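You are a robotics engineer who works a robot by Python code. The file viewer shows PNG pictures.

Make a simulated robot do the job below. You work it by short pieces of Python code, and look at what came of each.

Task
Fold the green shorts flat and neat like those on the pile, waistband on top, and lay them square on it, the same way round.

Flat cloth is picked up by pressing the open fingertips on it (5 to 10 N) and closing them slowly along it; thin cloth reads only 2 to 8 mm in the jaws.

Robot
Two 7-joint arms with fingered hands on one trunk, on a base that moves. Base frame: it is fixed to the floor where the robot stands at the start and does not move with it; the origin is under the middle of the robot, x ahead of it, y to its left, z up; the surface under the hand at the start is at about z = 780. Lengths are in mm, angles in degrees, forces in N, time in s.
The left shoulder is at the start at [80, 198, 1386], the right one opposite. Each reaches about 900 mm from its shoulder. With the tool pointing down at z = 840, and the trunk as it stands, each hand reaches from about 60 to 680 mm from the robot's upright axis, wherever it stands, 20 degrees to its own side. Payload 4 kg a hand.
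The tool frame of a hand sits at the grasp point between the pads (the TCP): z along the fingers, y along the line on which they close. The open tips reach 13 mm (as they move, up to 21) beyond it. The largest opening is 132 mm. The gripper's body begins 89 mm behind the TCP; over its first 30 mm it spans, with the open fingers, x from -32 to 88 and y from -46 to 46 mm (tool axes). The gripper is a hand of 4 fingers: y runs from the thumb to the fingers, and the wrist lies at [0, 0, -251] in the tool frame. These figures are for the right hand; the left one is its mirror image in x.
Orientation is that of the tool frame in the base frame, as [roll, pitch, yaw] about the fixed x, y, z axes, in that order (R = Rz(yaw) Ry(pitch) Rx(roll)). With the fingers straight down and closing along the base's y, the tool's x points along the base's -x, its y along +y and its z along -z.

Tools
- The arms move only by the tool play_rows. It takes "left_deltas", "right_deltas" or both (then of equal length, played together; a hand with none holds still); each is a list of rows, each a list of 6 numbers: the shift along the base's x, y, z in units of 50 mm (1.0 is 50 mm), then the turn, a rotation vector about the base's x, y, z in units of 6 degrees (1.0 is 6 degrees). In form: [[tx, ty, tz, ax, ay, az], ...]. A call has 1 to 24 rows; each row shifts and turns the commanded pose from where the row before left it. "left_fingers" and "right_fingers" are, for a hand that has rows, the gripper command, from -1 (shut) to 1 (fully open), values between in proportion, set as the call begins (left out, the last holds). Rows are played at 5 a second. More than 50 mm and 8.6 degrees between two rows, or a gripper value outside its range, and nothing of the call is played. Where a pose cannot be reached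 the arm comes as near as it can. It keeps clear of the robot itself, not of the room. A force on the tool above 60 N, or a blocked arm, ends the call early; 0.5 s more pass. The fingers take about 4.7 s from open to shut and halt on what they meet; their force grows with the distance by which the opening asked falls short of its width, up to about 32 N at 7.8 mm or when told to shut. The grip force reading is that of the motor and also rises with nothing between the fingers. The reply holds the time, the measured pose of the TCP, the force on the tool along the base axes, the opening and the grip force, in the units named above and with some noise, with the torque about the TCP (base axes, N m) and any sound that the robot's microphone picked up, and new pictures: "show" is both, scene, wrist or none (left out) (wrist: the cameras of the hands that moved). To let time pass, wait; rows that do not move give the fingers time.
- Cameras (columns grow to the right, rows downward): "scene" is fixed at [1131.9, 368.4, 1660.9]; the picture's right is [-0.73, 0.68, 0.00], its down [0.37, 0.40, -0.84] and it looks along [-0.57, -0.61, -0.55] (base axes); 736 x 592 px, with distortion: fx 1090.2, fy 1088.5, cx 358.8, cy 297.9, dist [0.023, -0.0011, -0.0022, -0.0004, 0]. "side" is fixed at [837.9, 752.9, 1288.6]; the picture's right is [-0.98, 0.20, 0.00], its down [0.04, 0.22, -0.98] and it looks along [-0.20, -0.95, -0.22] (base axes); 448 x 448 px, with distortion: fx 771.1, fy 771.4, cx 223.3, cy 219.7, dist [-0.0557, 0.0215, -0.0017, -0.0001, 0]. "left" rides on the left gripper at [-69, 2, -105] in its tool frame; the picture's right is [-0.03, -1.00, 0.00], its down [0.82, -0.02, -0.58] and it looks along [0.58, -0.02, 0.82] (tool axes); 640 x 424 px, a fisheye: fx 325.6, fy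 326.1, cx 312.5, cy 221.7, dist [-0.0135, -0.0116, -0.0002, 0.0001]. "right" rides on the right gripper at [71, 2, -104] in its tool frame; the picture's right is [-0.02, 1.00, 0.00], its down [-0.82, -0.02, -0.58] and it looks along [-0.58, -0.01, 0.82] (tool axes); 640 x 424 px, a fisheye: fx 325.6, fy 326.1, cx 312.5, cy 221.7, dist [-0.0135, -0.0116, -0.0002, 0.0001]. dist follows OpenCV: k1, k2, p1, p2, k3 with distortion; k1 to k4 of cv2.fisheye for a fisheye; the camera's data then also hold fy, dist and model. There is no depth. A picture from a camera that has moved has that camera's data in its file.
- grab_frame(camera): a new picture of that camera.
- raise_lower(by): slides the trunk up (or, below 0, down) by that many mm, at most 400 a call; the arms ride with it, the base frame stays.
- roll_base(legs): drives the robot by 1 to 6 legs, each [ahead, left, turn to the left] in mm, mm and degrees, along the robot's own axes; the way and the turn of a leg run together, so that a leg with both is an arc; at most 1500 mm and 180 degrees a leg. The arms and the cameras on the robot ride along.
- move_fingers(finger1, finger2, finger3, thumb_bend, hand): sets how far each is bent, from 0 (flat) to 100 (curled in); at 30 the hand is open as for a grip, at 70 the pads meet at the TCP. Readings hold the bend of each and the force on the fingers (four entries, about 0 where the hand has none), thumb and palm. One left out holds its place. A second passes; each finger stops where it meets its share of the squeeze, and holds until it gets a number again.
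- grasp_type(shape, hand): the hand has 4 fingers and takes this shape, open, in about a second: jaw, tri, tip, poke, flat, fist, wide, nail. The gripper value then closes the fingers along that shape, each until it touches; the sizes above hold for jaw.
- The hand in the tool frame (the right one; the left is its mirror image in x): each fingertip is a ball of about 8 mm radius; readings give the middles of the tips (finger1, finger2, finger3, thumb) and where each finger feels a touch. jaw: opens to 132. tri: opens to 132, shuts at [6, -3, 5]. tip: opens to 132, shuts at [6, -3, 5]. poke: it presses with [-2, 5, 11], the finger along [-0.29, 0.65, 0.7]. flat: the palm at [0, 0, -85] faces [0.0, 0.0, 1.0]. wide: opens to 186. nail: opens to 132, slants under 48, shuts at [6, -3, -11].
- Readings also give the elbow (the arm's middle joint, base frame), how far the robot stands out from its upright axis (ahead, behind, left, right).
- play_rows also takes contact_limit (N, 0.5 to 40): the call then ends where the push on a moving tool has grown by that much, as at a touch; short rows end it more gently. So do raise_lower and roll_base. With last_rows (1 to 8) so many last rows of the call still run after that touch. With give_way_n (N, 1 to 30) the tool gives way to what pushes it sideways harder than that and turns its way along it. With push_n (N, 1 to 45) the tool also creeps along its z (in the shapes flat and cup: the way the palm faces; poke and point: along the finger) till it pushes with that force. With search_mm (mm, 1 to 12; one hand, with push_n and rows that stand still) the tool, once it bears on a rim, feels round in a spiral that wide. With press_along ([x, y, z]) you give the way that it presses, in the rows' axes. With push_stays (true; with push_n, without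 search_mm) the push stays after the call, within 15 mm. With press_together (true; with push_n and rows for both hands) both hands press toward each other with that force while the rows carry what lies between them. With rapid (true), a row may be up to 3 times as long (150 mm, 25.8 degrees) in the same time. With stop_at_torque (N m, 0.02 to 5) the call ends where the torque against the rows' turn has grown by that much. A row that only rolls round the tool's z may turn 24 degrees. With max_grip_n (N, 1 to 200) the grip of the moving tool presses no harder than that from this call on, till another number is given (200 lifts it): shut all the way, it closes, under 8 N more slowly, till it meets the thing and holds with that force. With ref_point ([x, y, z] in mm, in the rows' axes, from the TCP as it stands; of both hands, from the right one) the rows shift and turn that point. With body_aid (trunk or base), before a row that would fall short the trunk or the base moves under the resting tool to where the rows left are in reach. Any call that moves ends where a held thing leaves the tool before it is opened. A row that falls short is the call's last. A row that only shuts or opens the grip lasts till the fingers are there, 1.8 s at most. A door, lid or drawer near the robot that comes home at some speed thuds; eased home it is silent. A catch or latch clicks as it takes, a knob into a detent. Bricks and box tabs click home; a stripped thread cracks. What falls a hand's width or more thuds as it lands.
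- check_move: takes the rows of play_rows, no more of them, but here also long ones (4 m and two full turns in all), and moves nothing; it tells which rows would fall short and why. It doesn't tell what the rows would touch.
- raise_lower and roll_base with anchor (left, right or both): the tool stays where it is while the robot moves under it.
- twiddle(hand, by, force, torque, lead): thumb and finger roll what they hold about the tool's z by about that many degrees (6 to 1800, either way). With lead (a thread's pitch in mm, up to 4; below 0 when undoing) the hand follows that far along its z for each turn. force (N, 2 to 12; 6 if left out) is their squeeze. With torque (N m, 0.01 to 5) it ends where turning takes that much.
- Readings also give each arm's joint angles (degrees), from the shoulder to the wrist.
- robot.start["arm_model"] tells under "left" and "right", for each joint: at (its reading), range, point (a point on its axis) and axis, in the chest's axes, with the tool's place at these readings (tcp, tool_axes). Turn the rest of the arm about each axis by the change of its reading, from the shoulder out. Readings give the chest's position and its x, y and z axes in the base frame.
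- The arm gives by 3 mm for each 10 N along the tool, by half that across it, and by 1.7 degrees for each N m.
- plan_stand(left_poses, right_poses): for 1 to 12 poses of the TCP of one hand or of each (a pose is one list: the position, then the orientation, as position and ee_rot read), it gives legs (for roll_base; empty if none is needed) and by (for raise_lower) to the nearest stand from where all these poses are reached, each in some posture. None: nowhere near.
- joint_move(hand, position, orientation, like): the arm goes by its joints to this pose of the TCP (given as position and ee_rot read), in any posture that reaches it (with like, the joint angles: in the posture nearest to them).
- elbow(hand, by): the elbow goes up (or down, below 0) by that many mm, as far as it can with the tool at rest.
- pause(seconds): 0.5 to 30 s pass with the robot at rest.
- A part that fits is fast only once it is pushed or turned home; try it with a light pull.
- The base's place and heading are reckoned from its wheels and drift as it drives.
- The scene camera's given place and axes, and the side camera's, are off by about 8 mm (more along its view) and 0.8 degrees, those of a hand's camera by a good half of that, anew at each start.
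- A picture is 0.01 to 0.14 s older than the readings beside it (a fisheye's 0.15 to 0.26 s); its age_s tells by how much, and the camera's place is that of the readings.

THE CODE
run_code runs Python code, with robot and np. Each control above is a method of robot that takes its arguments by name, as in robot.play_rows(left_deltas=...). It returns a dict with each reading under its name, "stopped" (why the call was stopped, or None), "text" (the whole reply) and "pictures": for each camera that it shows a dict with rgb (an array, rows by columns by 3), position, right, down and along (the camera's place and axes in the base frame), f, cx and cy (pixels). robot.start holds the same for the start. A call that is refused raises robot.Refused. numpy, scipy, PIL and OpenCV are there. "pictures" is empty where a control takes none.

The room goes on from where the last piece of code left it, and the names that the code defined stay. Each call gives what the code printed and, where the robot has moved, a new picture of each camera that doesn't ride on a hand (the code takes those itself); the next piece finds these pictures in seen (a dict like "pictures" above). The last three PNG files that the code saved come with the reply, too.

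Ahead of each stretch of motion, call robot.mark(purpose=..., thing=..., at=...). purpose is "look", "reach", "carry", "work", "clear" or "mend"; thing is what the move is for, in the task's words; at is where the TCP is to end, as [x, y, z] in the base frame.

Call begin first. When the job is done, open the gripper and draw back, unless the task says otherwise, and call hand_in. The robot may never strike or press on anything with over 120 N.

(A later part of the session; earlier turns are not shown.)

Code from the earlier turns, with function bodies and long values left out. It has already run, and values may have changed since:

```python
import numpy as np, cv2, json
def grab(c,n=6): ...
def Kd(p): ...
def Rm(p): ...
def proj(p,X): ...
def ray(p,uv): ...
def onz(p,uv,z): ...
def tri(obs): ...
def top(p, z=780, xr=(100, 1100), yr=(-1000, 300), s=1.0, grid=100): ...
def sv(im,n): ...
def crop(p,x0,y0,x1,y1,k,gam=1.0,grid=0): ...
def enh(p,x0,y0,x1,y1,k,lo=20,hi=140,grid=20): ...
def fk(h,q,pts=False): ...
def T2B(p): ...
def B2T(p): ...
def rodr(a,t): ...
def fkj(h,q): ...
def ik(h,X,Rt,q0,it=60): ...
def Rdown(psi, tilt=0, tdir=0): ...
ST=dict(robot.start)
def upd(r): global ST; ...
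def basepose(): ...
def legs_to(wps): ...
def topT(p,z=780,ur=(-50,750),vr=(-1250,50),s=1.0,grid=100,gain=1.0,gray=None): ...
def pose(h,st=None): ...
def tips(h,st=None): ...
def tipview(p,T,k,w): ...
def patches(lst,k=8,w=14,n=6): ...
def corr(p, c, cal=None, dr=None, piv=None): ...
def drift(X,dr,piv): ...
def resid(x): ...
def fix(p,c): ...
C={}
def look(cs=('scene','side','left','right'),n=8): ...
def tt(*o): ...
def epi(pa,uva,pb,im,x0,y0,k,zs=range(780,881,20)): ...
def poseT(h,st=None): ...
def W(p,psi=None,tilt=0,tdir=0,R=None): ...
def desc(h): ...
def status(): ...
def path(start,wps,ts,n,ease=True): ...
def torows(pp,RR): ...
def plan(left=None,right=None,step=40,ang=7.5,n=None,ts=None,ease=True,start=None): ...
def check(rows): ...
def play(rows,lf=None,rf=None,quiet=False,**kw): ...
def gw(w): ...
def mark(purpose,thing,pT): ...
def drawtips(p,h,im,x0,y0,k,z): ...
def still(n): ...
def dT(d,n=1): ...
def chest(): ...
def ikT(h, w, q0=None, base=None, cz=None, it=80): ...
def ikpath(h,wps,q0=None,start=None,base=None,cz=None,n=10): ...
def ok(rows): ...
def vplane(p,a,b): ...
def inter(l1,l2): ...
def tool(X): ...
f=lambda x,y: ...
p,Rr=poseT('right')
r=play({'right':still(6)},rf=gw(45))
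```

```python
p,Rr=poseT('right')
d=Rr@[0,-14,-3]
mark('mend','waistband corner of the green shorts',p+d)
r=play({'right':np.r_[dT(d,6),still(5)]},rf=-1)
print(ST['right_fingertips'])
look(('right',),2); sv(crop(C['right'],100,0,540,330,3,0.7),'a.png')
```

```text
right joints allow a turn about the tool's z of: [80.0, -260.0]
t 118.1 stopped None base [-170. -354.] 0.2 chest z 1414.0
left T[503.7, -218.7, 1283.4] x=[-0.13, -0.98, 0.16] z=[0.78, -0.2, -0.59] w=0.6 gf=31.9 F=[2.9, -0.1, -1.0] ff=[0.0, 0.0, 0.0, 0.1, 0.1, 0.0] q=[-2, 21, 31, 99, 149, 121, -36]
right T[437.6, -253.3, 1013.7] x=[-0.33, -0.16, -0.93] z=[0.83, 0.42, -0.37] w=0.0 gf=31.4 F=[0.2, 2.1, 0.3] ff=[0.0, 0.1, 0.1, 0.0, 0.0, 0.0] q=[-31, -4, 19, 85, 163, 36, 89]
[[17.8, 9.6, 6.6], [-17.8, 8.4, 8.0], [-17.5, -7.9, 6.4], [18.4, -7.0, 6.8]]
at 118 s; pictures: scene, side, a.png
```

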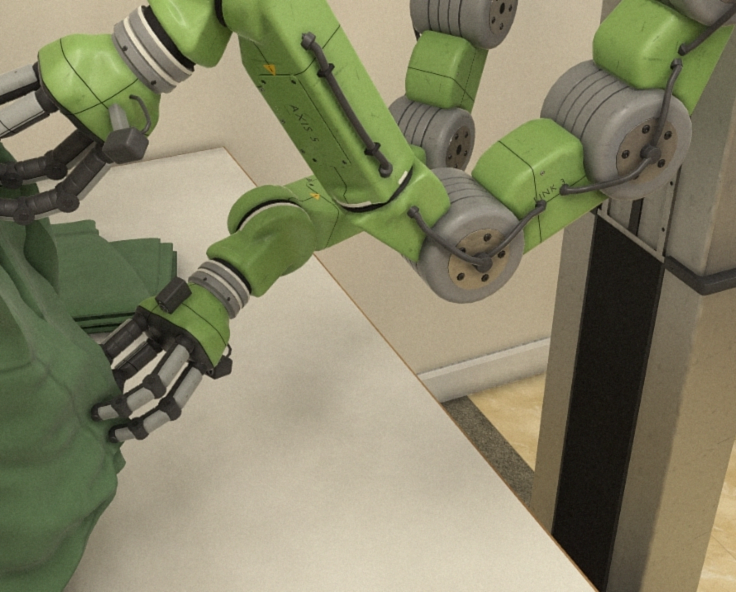

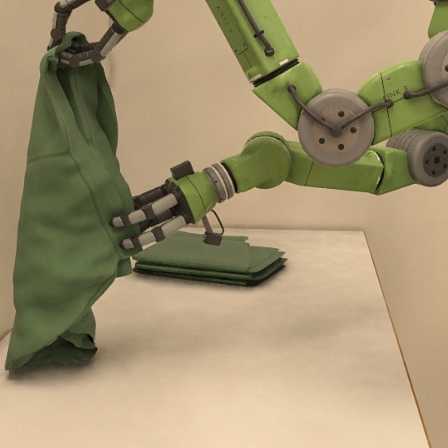

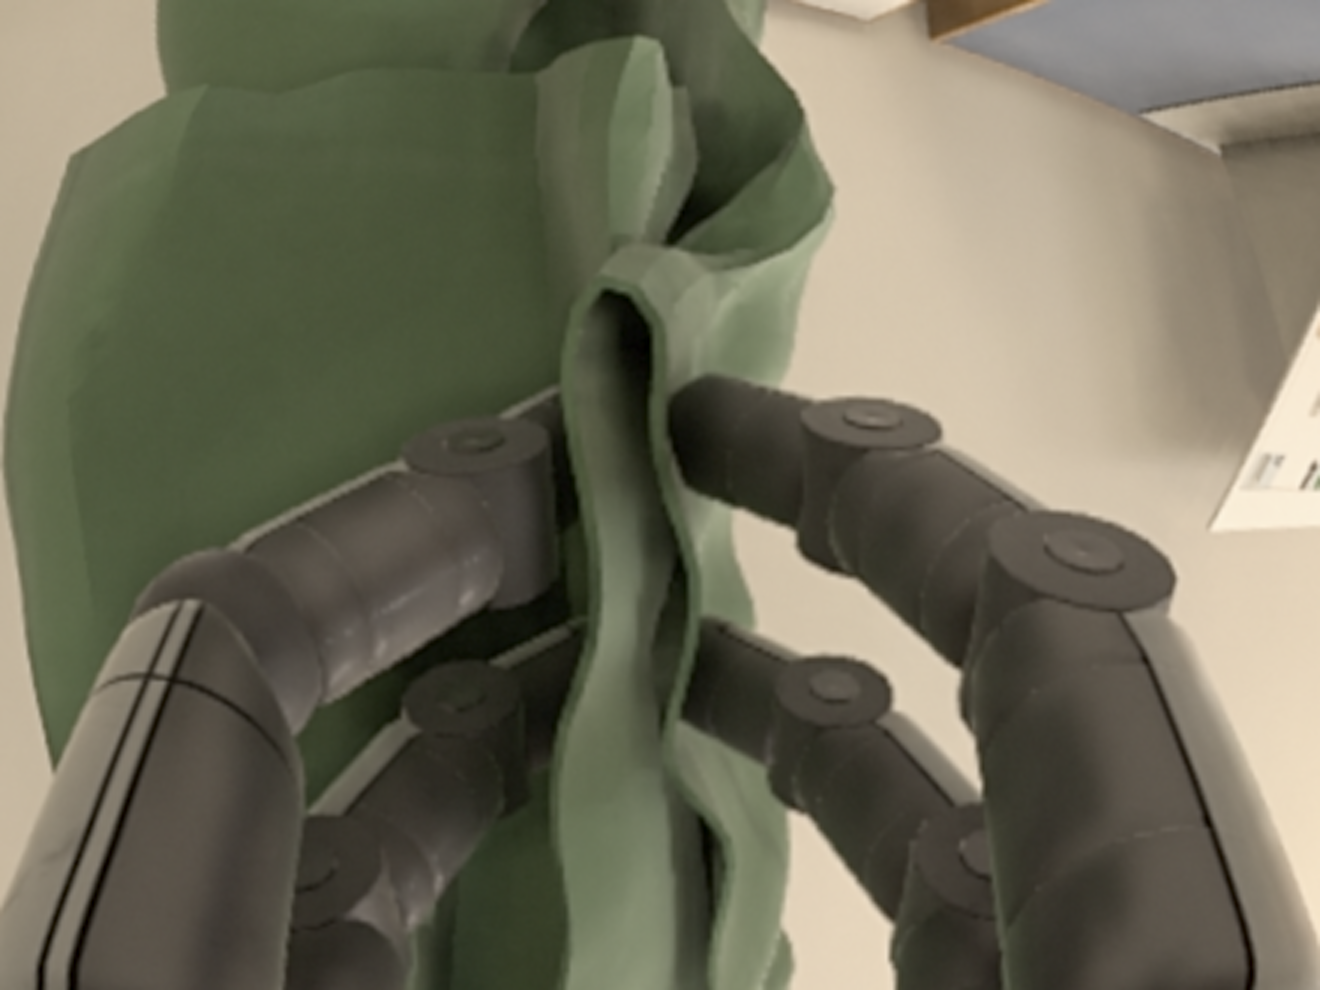

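```python
wr=[W([375,-320,1050],215,66,20)]
rows=plan(right=wr,step=22); ok(rows)
mark('work','green shorts',[375,-320,1050])
play(rows); print(ST['right_fingertips'])
look(('right',),1); sv(crop(C['right'],0,0,640,424,2,0.7),'a.png')
```

```text
6 rows; every row is in reach
right joints allow a turn about the tool's z of: [90.0, -260.0]
t 119.7 stopped None base [-170. -354.] 0.2 chest z 1414.1
left T[503.3, -219.3, 1283.6] x=[-0.13, -0.98, 0.16] z=[0.78, -0.2, -0.59] w=0.6 gf=32.1 F=[2.5, -0.4, -0.8] ff=[0.0, 0.0, 0.0, 0.1, 0.0, 0.0] q=[-2, 21, 30, 99, 149, 121, -36]
right T[374.8, -320.9, 1051.1] x=[-0.28, -0.38, -0.88] z=[0.86, 0.32, -0.41] w=0.0 gf=32.0 F=[0.4, 2.8, 0.1] ff=[0.0, 0.1, 0.0, 0.0, 0.1, 0.0] q=[-32, -22, 26, 103, 151, 51, 78]
[[18.0, 9.5, 5.9], [-17.8, 8.4, 8.0], [-17.5, -7.9, 6.4], [19.4, -6.6, 5.9]]
at 120 s; pictures: scene, side, a.png
```

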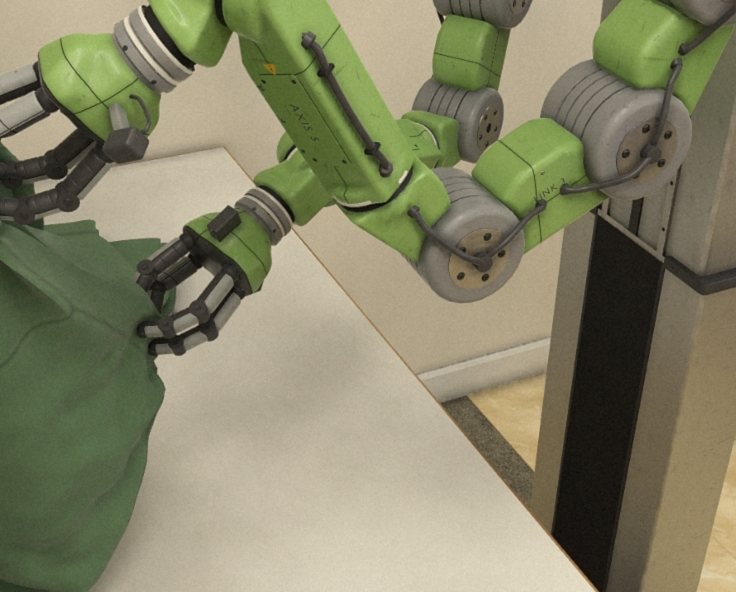

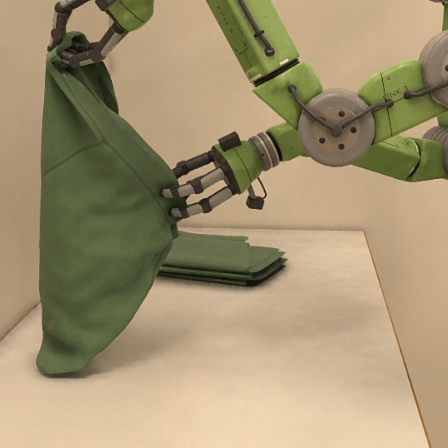

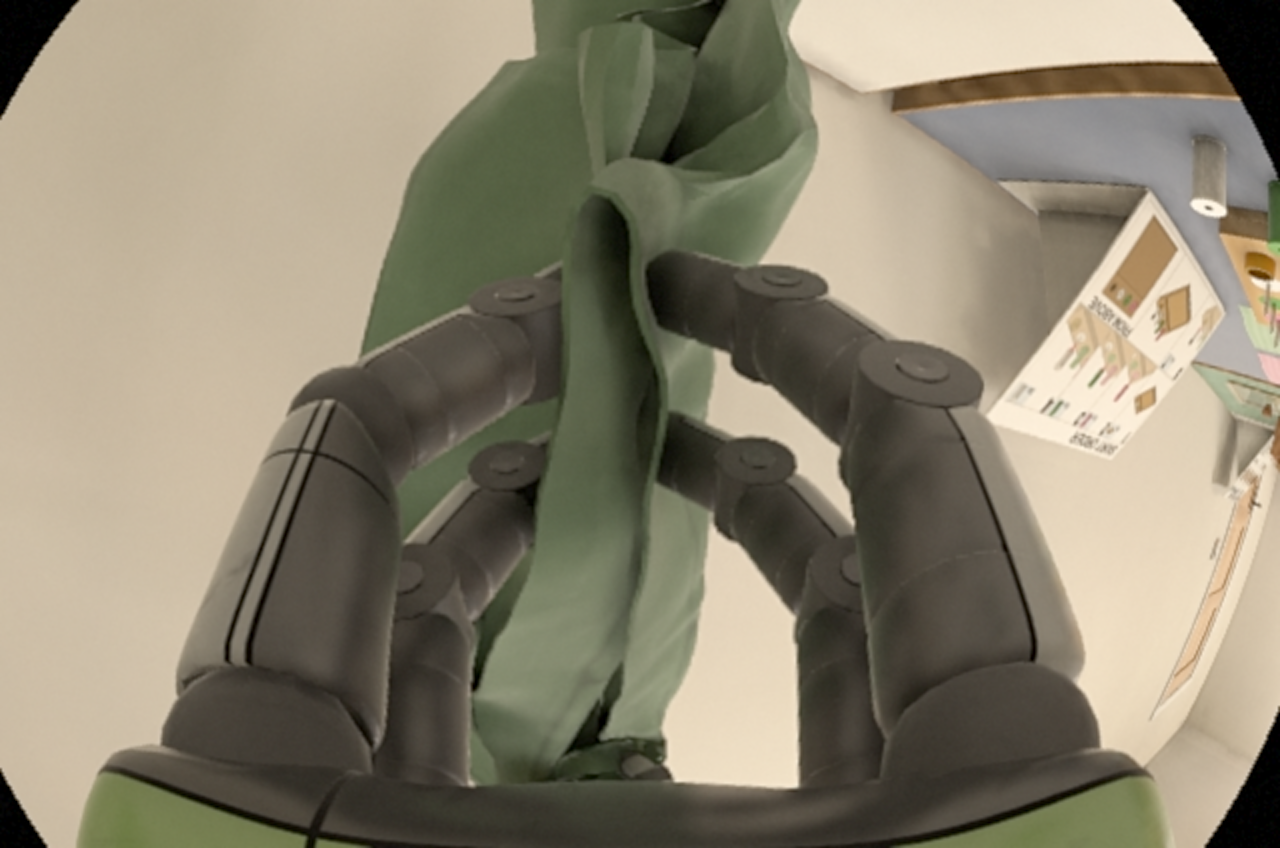

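```python
wl=[W([548,-255,1215],267,56,-14)]
for td,tl in ((15,95),(10,100),(5,105)):
    print(td,tl,ikpath('right',[W([340,-330,1085],td+182,tl,td),W([290,-348,1055],td+182,tl,td)],n=6))
print(ikpath('left',wl))
```

```text
15 95 (array([-46.85164594, -34.85821132,  21.94705142, 104.0557089 ,
        76.56831741,  38.17185724, 170.        ]), (np.float64(34.14584573272246), np.float64(2.3528246194306193)), (np.float64(34.14584573272246), np.float64(2.3528246194306193)))
10 100 (array([-54.39864413,  -8.60958168, -24.        , 120.66182791,
        65.06908689,  55.4670404 , 170.        ]), (np.float64(27.819562823405086), np.float64(4.8835603753791)), (np.float64(15.680466498351796), np.float64(4.8835603753791)))
5 105 (array([-58.59005651,  -4.70236622, -24.        , 113.75350816,
        54.74381598,  68.92963704, 170.        ]), (np.float64(18.70960020412189), np.float64(5.436780081693471)), (np.float64(18.70960020412189), np.float64(5.436780081693471)))
(array([ -6.52158392,  22.42102545,  19.71183133,  94.5279562 ,
       156.90410867,  97.12695992, -23.92021681]), (np.float64(0.228345200142805), np.float64(0.025668023099698237)), (np.float64(0.1303876629239007), np.float64(0.012619210490140777)))
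at 120 s; pictures: none, as the robot has not moved
```

```python
wl=[W([565,-235,1175],267,54,-12)]
wr=[W([345,-335,1140],205,78,20)]
rows=plan(left=wl,right=wr,step=18,ang=5); ok(rows)
print(ikpath('right',wr+[W([270,-365,1130],205,78,20)]))
mark('mend','leg of the green shorts',[345,-335,1140])
play(rows); print(ST['right_fingertips'],ST['left_fingertips'])
look(('right',),1); sv(crop(C['right'],0,0,640,424,2,0.7),'a.png')
```

```text
9 rows; every row is in reach
(array([-38.41199028, -42.01629951,  21.86928429, 128.73525299,
       136.92943823,  41.38895325, 105.60562163]), (np.float64(0.22068648604105814), np.float64(0.027784189446085017)), (np.float64(0.22068648604105814), np.float64(0.027784189446085017)))
left joints allow a turn about the tool's z of: [150.0, -190.0]
right joints allow a turn about the tool's z of: [80.0, -290.0]
t 123.9 stopped None base [-170. -354.] 0.2 chest z 1414.1
left T[564.5, -235.2, 1175.3] x=[-0.12, -0.99, 0.13] z=[0.79, -0.17, -0.59] w=0.6 gf=31.9 F=[-0.5, 0.3, 2.5] ff=[0.1, 0.1, 0.1, 0.1, 0.0, 0.0] q=[-5, 22, 17, 91, 159, 92, -24]
right T[345.5, -334.4, 1138.5] x=[-0.16, -0.15, -0.97] z=[0.92, 0.33, -0.21] w=0.0 gf=32.0 F=[1.6, 1.1, -1.4] ff=[0.0, 0.0, 0.1, 0.0, 0.1, 0.0] q=[-34, -29, 26, 116, 145, 45, 94]
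[[18.0, 9.5, 5.9], [-17.8, 8.4, 8.0], [-17.5, -7.9, 6.4], [17.6, -6.9, 6.5]] [[-18.4, 9.1, 3.8], [18.1, -1.7, 2.7], [18.1, -19.4, 5.2], [-18.7, -6.1, 5.0]]
at 125 s; pictures: scene, side, a.png
```

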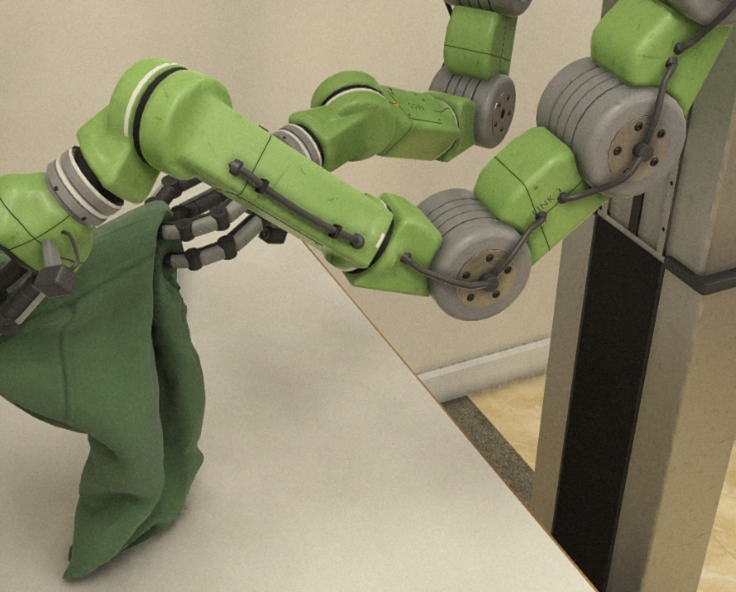

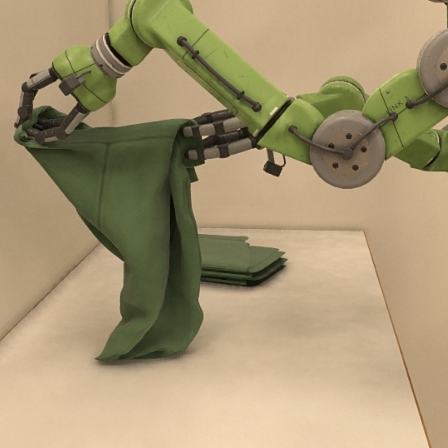

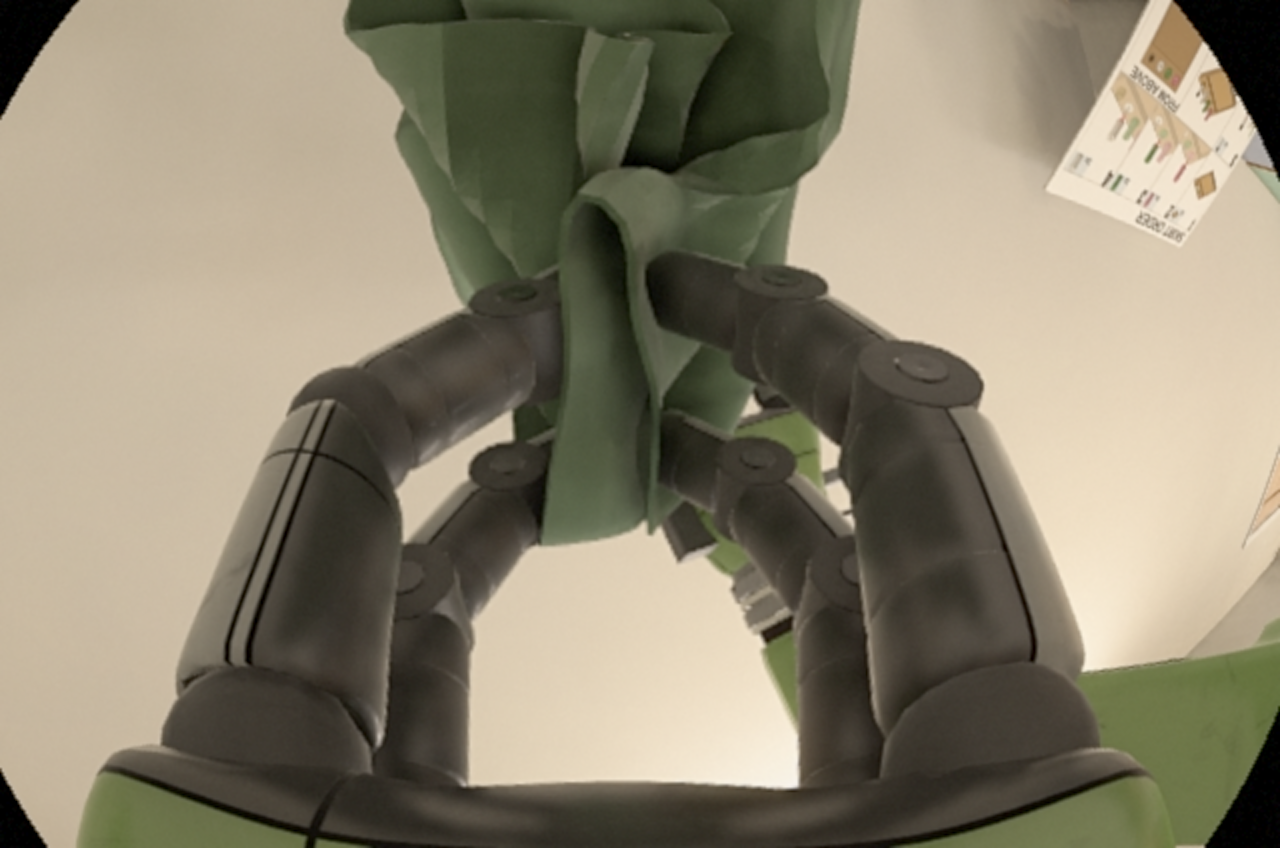

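```python
look(n=3); C13=dict(C)
sv(enh(C['side'],0,60,240,370,4,15,130),'a.png'); sv(crop(C['left'],0,0,640,424,2,0.7),'b.png'); sv(enh(C['scene'],0,190,240,592,3,15,130),'c.png')
```

```text
at 125 s; pictures: a.png, b.png, c.png
```

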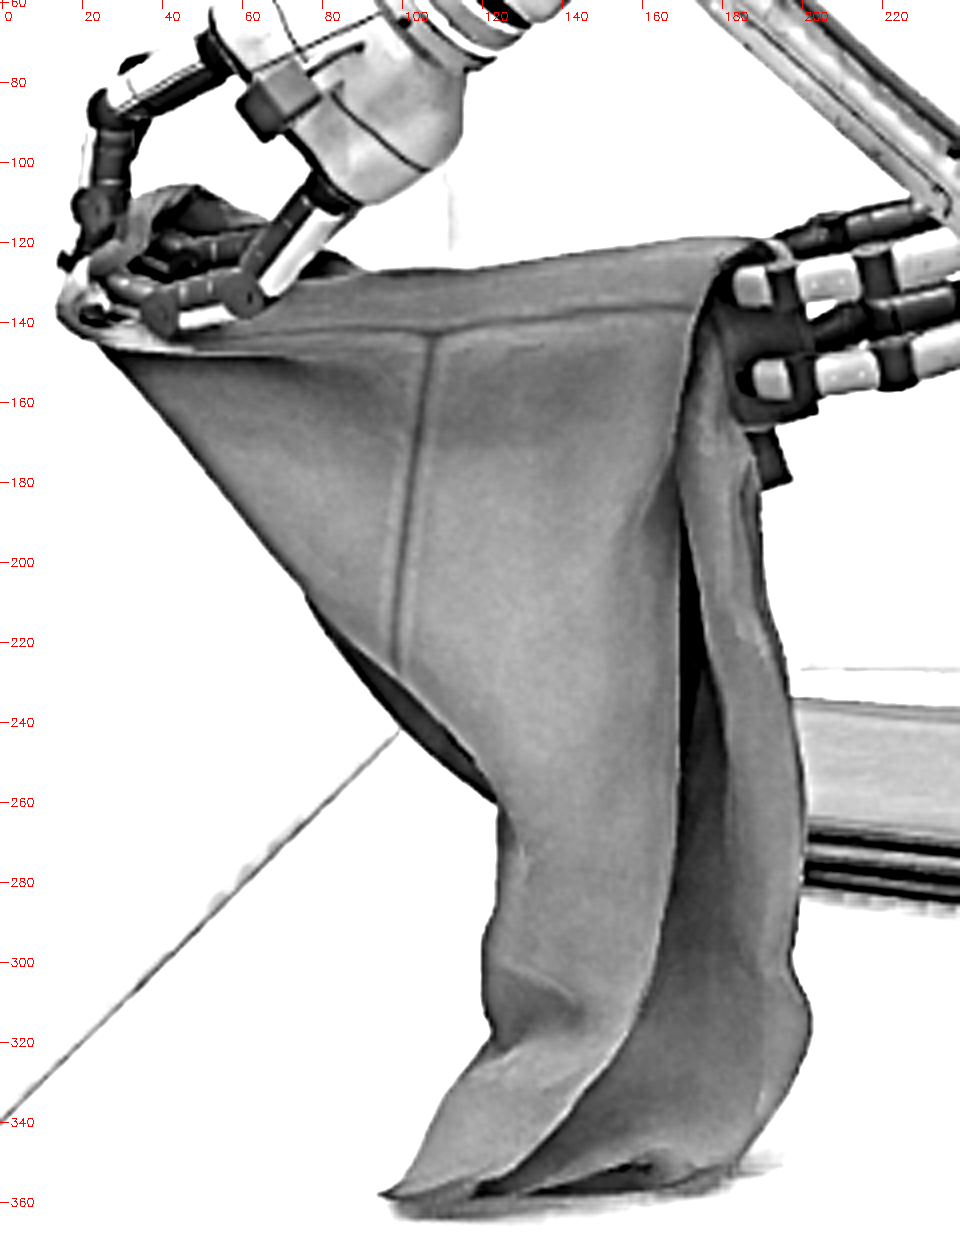

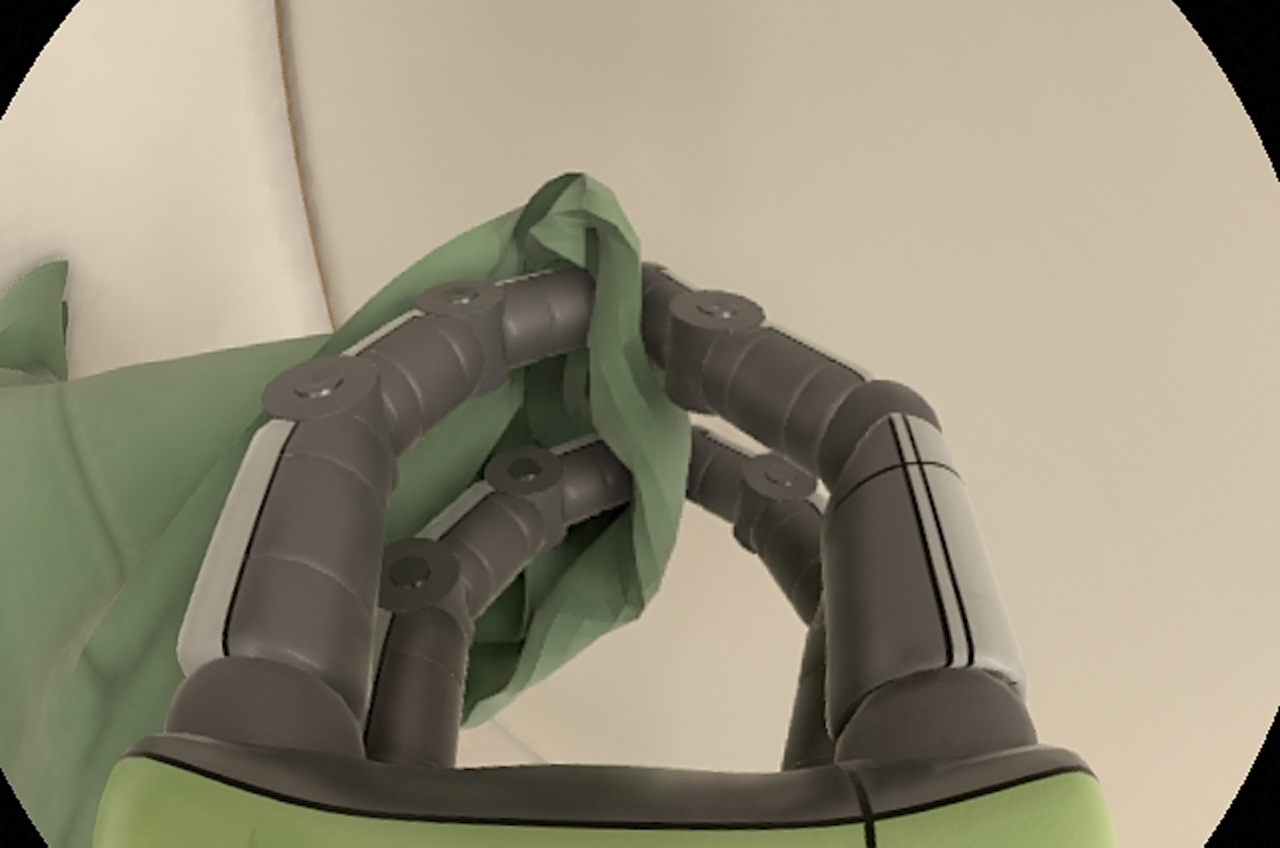

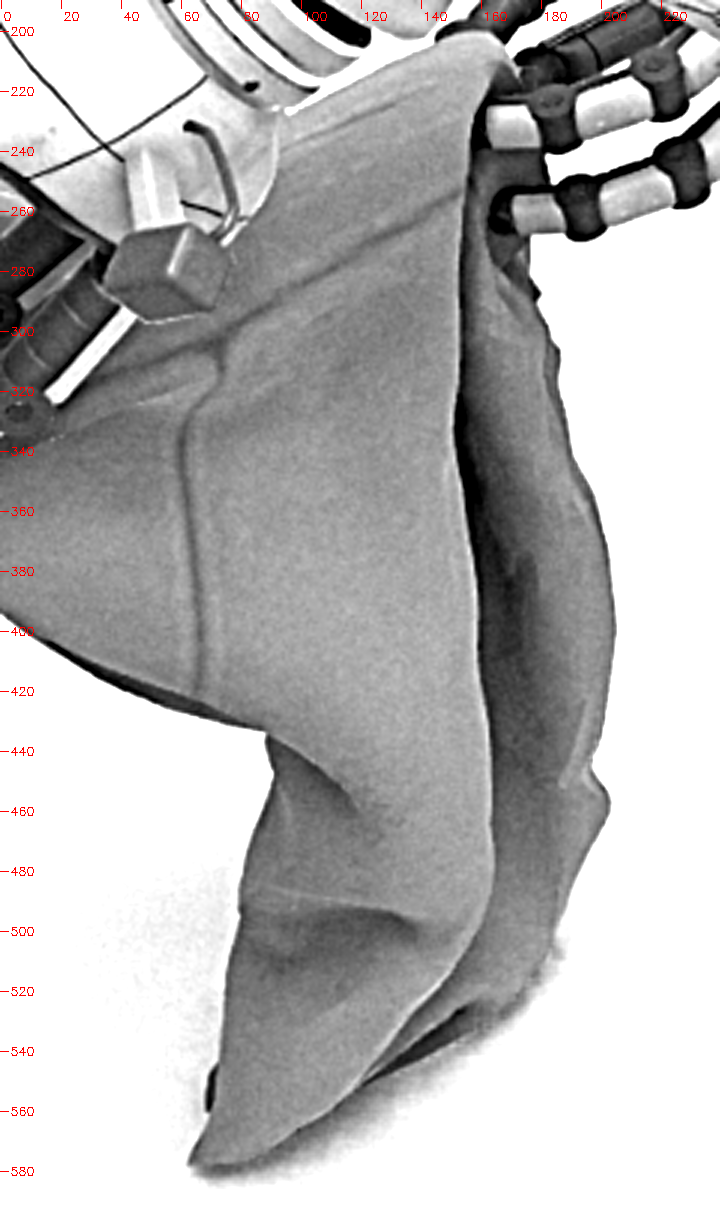

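```python
wl=[W([556,-238,1175],325,52,-8),W([562,-236,1175],25,50,-4)]
rows=plan(left=wl,step=18,ang=7); ok(rows)
mark('mend','leg of the green shorts',[562,-236,1175])
play({'right':still(2)},max_grip_n=10,quiet=True)
play(rows); print(ST['right_fingertips'],ST['left_fingertips'])
look(('right','left'),1); sv(crop(C['right'],0,0,640,424,2,0.7),'a.png'); sv(crop(C['left'],0,0,640,424,2,0.7),'b.png')
```

```text
19 rows; every row is in reach
right joints allow a turn about the tool's z of: [80.0, -290.0]
left joints allow a turn about the tool's z of: [260.0, -80.0]
t 129.8 stopped None base [-170. -354.] 0.2 chest z 1414.1
left T[560.3, -237.8, 1175.0] x=[0.6, 0.43, 0.67] z=[0.77, -0.06, -0.64] w=0.6 gf=32.1 F=[-7.3, -1.6, -0.1] ff=[0.0, 0.1, 0.0, 0.0, 0.1, 0.1] q=[-8, 26, 15, 92, 148, 98, 91]
right T[348.2, -333.6, 1140.0] x=[-0.17, -0.16, -0.97] z=[0.92, 0.33, -0.21] w=0.0 gf=10.2 F=[9.1, 3.1, 0.5] ff=[0.0, 0.0, 0.1, 0.0, 0.0, 0.1] q=[-34, -28, 27, 116, 146, 46, 94]
[[17.5, 10.1, 6.6], [-18.4, 8.8, 6.8], [-18.0, -9.1, 7.3], [17.7, -7.3, 6.9]] [[-17.7, 7.7, 4.2], [17.7, -2.5, 2.3], [18.5, -18.3, 5.1], [-18.3, -7.2, 5.4]]
at 130 s; pictures: scene, side, a.png, b.png
```

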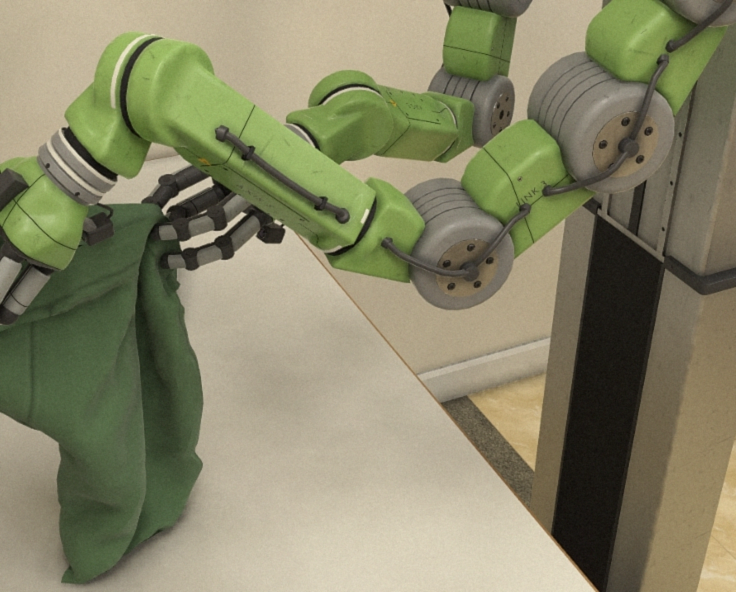

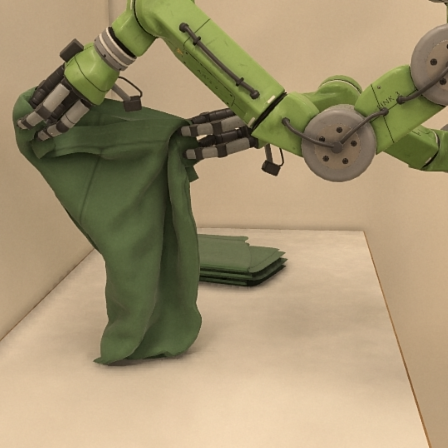

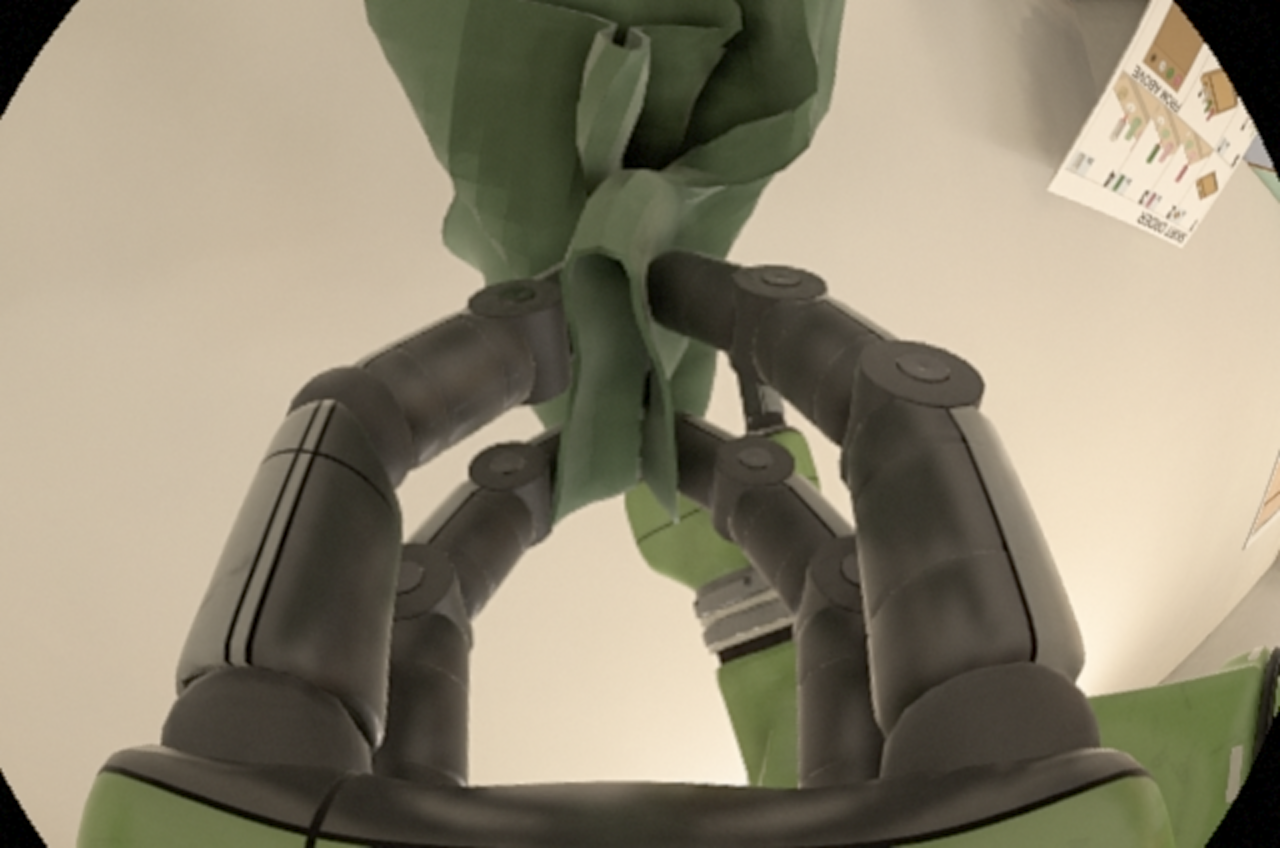

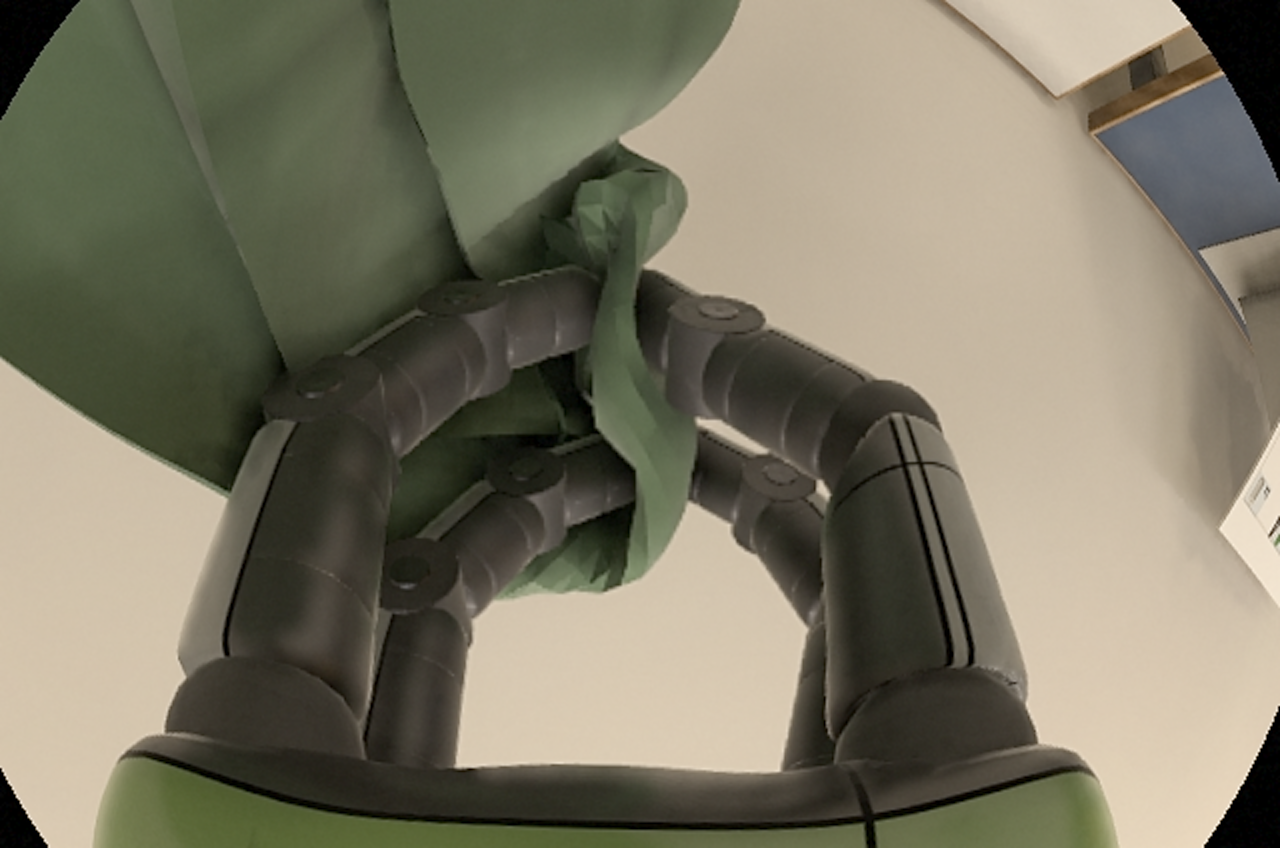

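```python
r=play({'right':still(4)},max_grip_n=5); print(ST['right_fingertips'])
look(('right',),1); sv(crop(C['right'],100,0,540,330,3,0.7),'a.png')
```

```text
right joints allow a turn about the tool's z of: [80.0, -290.0]
t 131.6 stopped None base [-170. -354.] 0.2 chest z 1414.1
left T[560.9, -237.4, 1175.1] x=[0.6, 0.44, 0.67] z=[0.77, -0.06, -0.64] w=0.7 gf=32.2 F=[-4.4, -1.0, 0.2] ff=[0.1, 0.0, 0.1, 0.1, 0.0, 0.0] q=[-8, 26, 15, 91, 147, 98, 91]
right T[347.3, -333.9, 1139.9] x=[-0.16, -0.15, -0.97] z=[0.92, 0.33, -0.21] w=0.0 gf=5.3 F=[6.2, 2.5, 0.1] ff=[0.0, 0.0, 0.0, 0.0, 0.0, 0.1] q=[-34, -28, 27, 116, 146, 46, 94]
[[17.5, 10.1, 6.6], [-18.2, 9.6, 8.1], [-18.0, -9.1, 7.3], [17.7, -7.3, 6.9]]
at 132 s; pictures: scene, side, a.png
```

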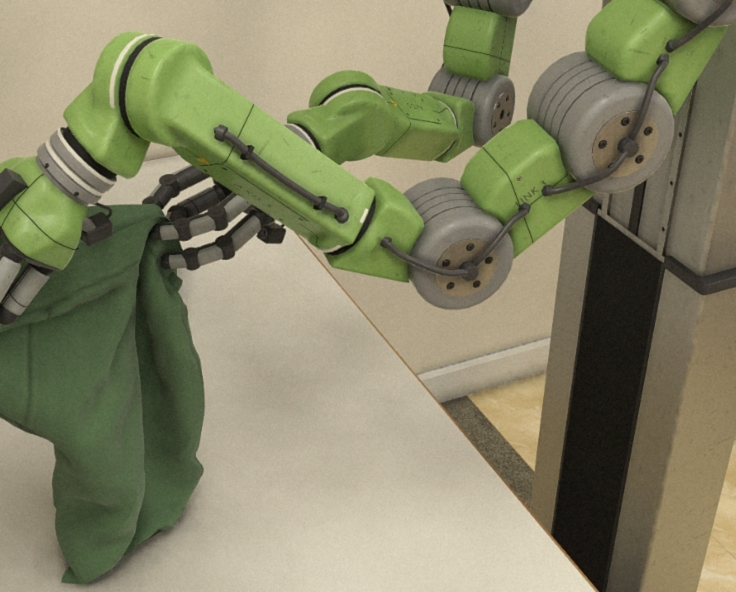

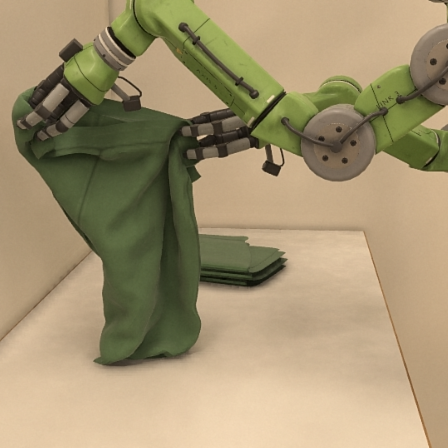

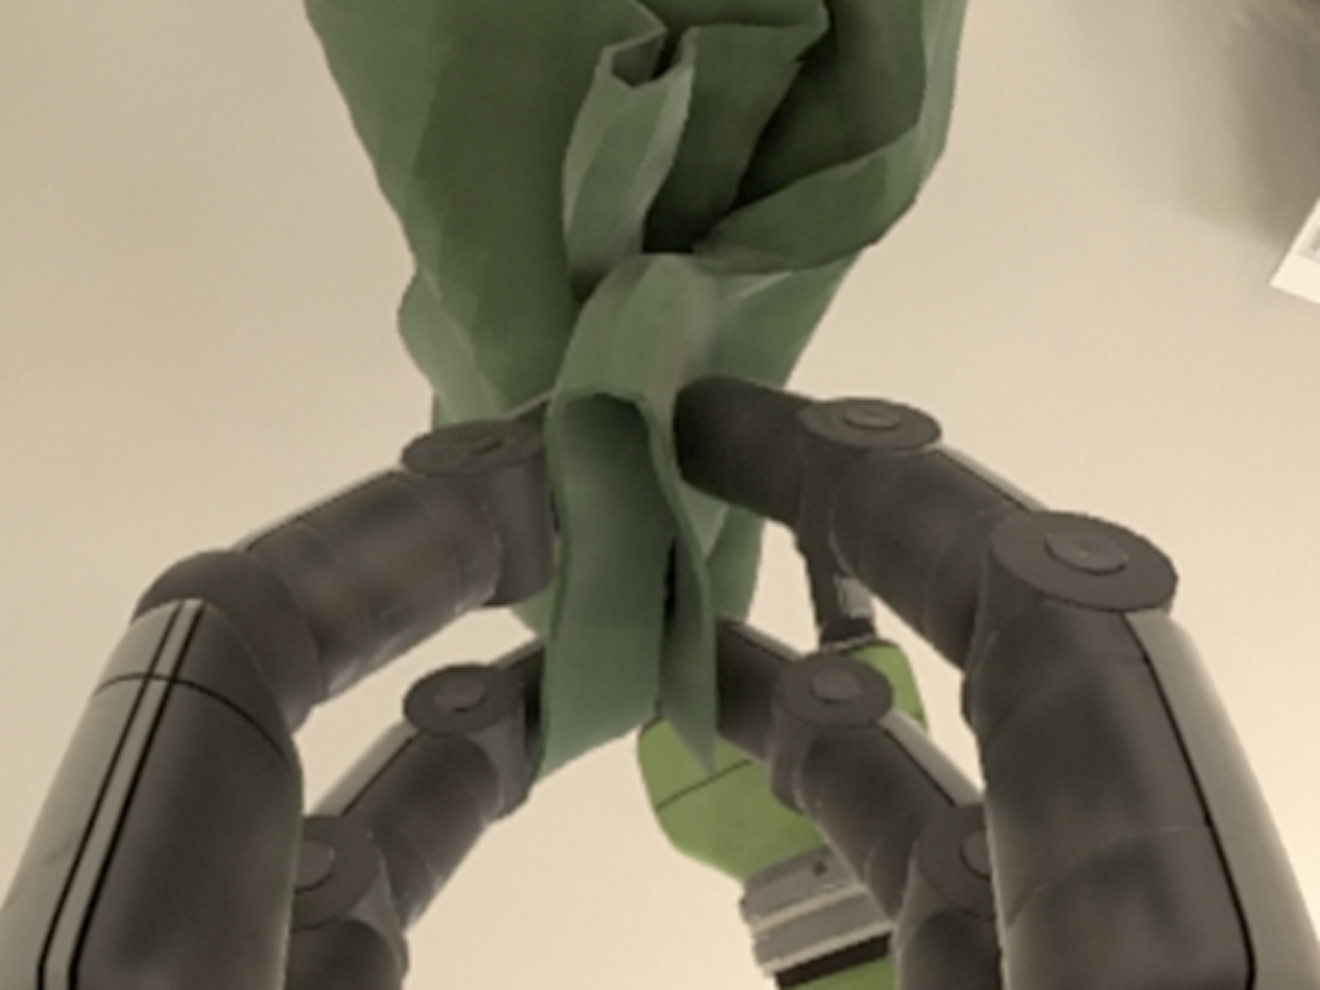

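```python
p,Rr=poseT('right'); pl,_=poseT('left'); e=(p-pl)/np.linalg.norm(p-pl)
mark('mend','leg of the green shorts',p+14*e)
r=play({'right':np.r_[dT(14*e,4),still(1)]}); print(ST['right_fingertips'])
look(('right','side'),1); sv(crop(C['right'],100,0,540,330,3,0.7),'a.png'); sv(enh(C['side'],0,60,240,260,5,15,130),'b.png')
```

```text
right joints allow a turn about the tool's z of: [80.0, -290.0]
t 133.1 stopped None base [-170. -354.] 0.2 chest z 1414.0
left T[560.9, -237.5, 1175.0] x=[0.6, 0.44, 0.67] z=[0.77, -0.06, -0.64] w=0.7 gf=32.0 F=[-5.0, -0.3, -0.2] ff=[0.0, 0.0, 0.0, 0.0, 0.0, 0.0] q=[-8, 26, 15, 91, 147, 98, 91]
right T[334.4, -339.2, 1138.0] x=[-0.16, -0.15, -0.97] z=[0.92, 0.33, -0.2] w=0.0 gf=4.8 F=[7.6, 3.8, 0.7] ff=[0.0, 0.0, 0.1, 0.0, 0.1, 0.0] q=[-34, -31, 26, 118, 144, 45, 95]
[[17.5, 10.1, 6.6], [-17.6, 8.3, 7.0], [-18.1, -8.6, 8.5], [17.7, -7.3, 6.9]]
at 134 s; pictures: scene, side, a.png, b.png
```

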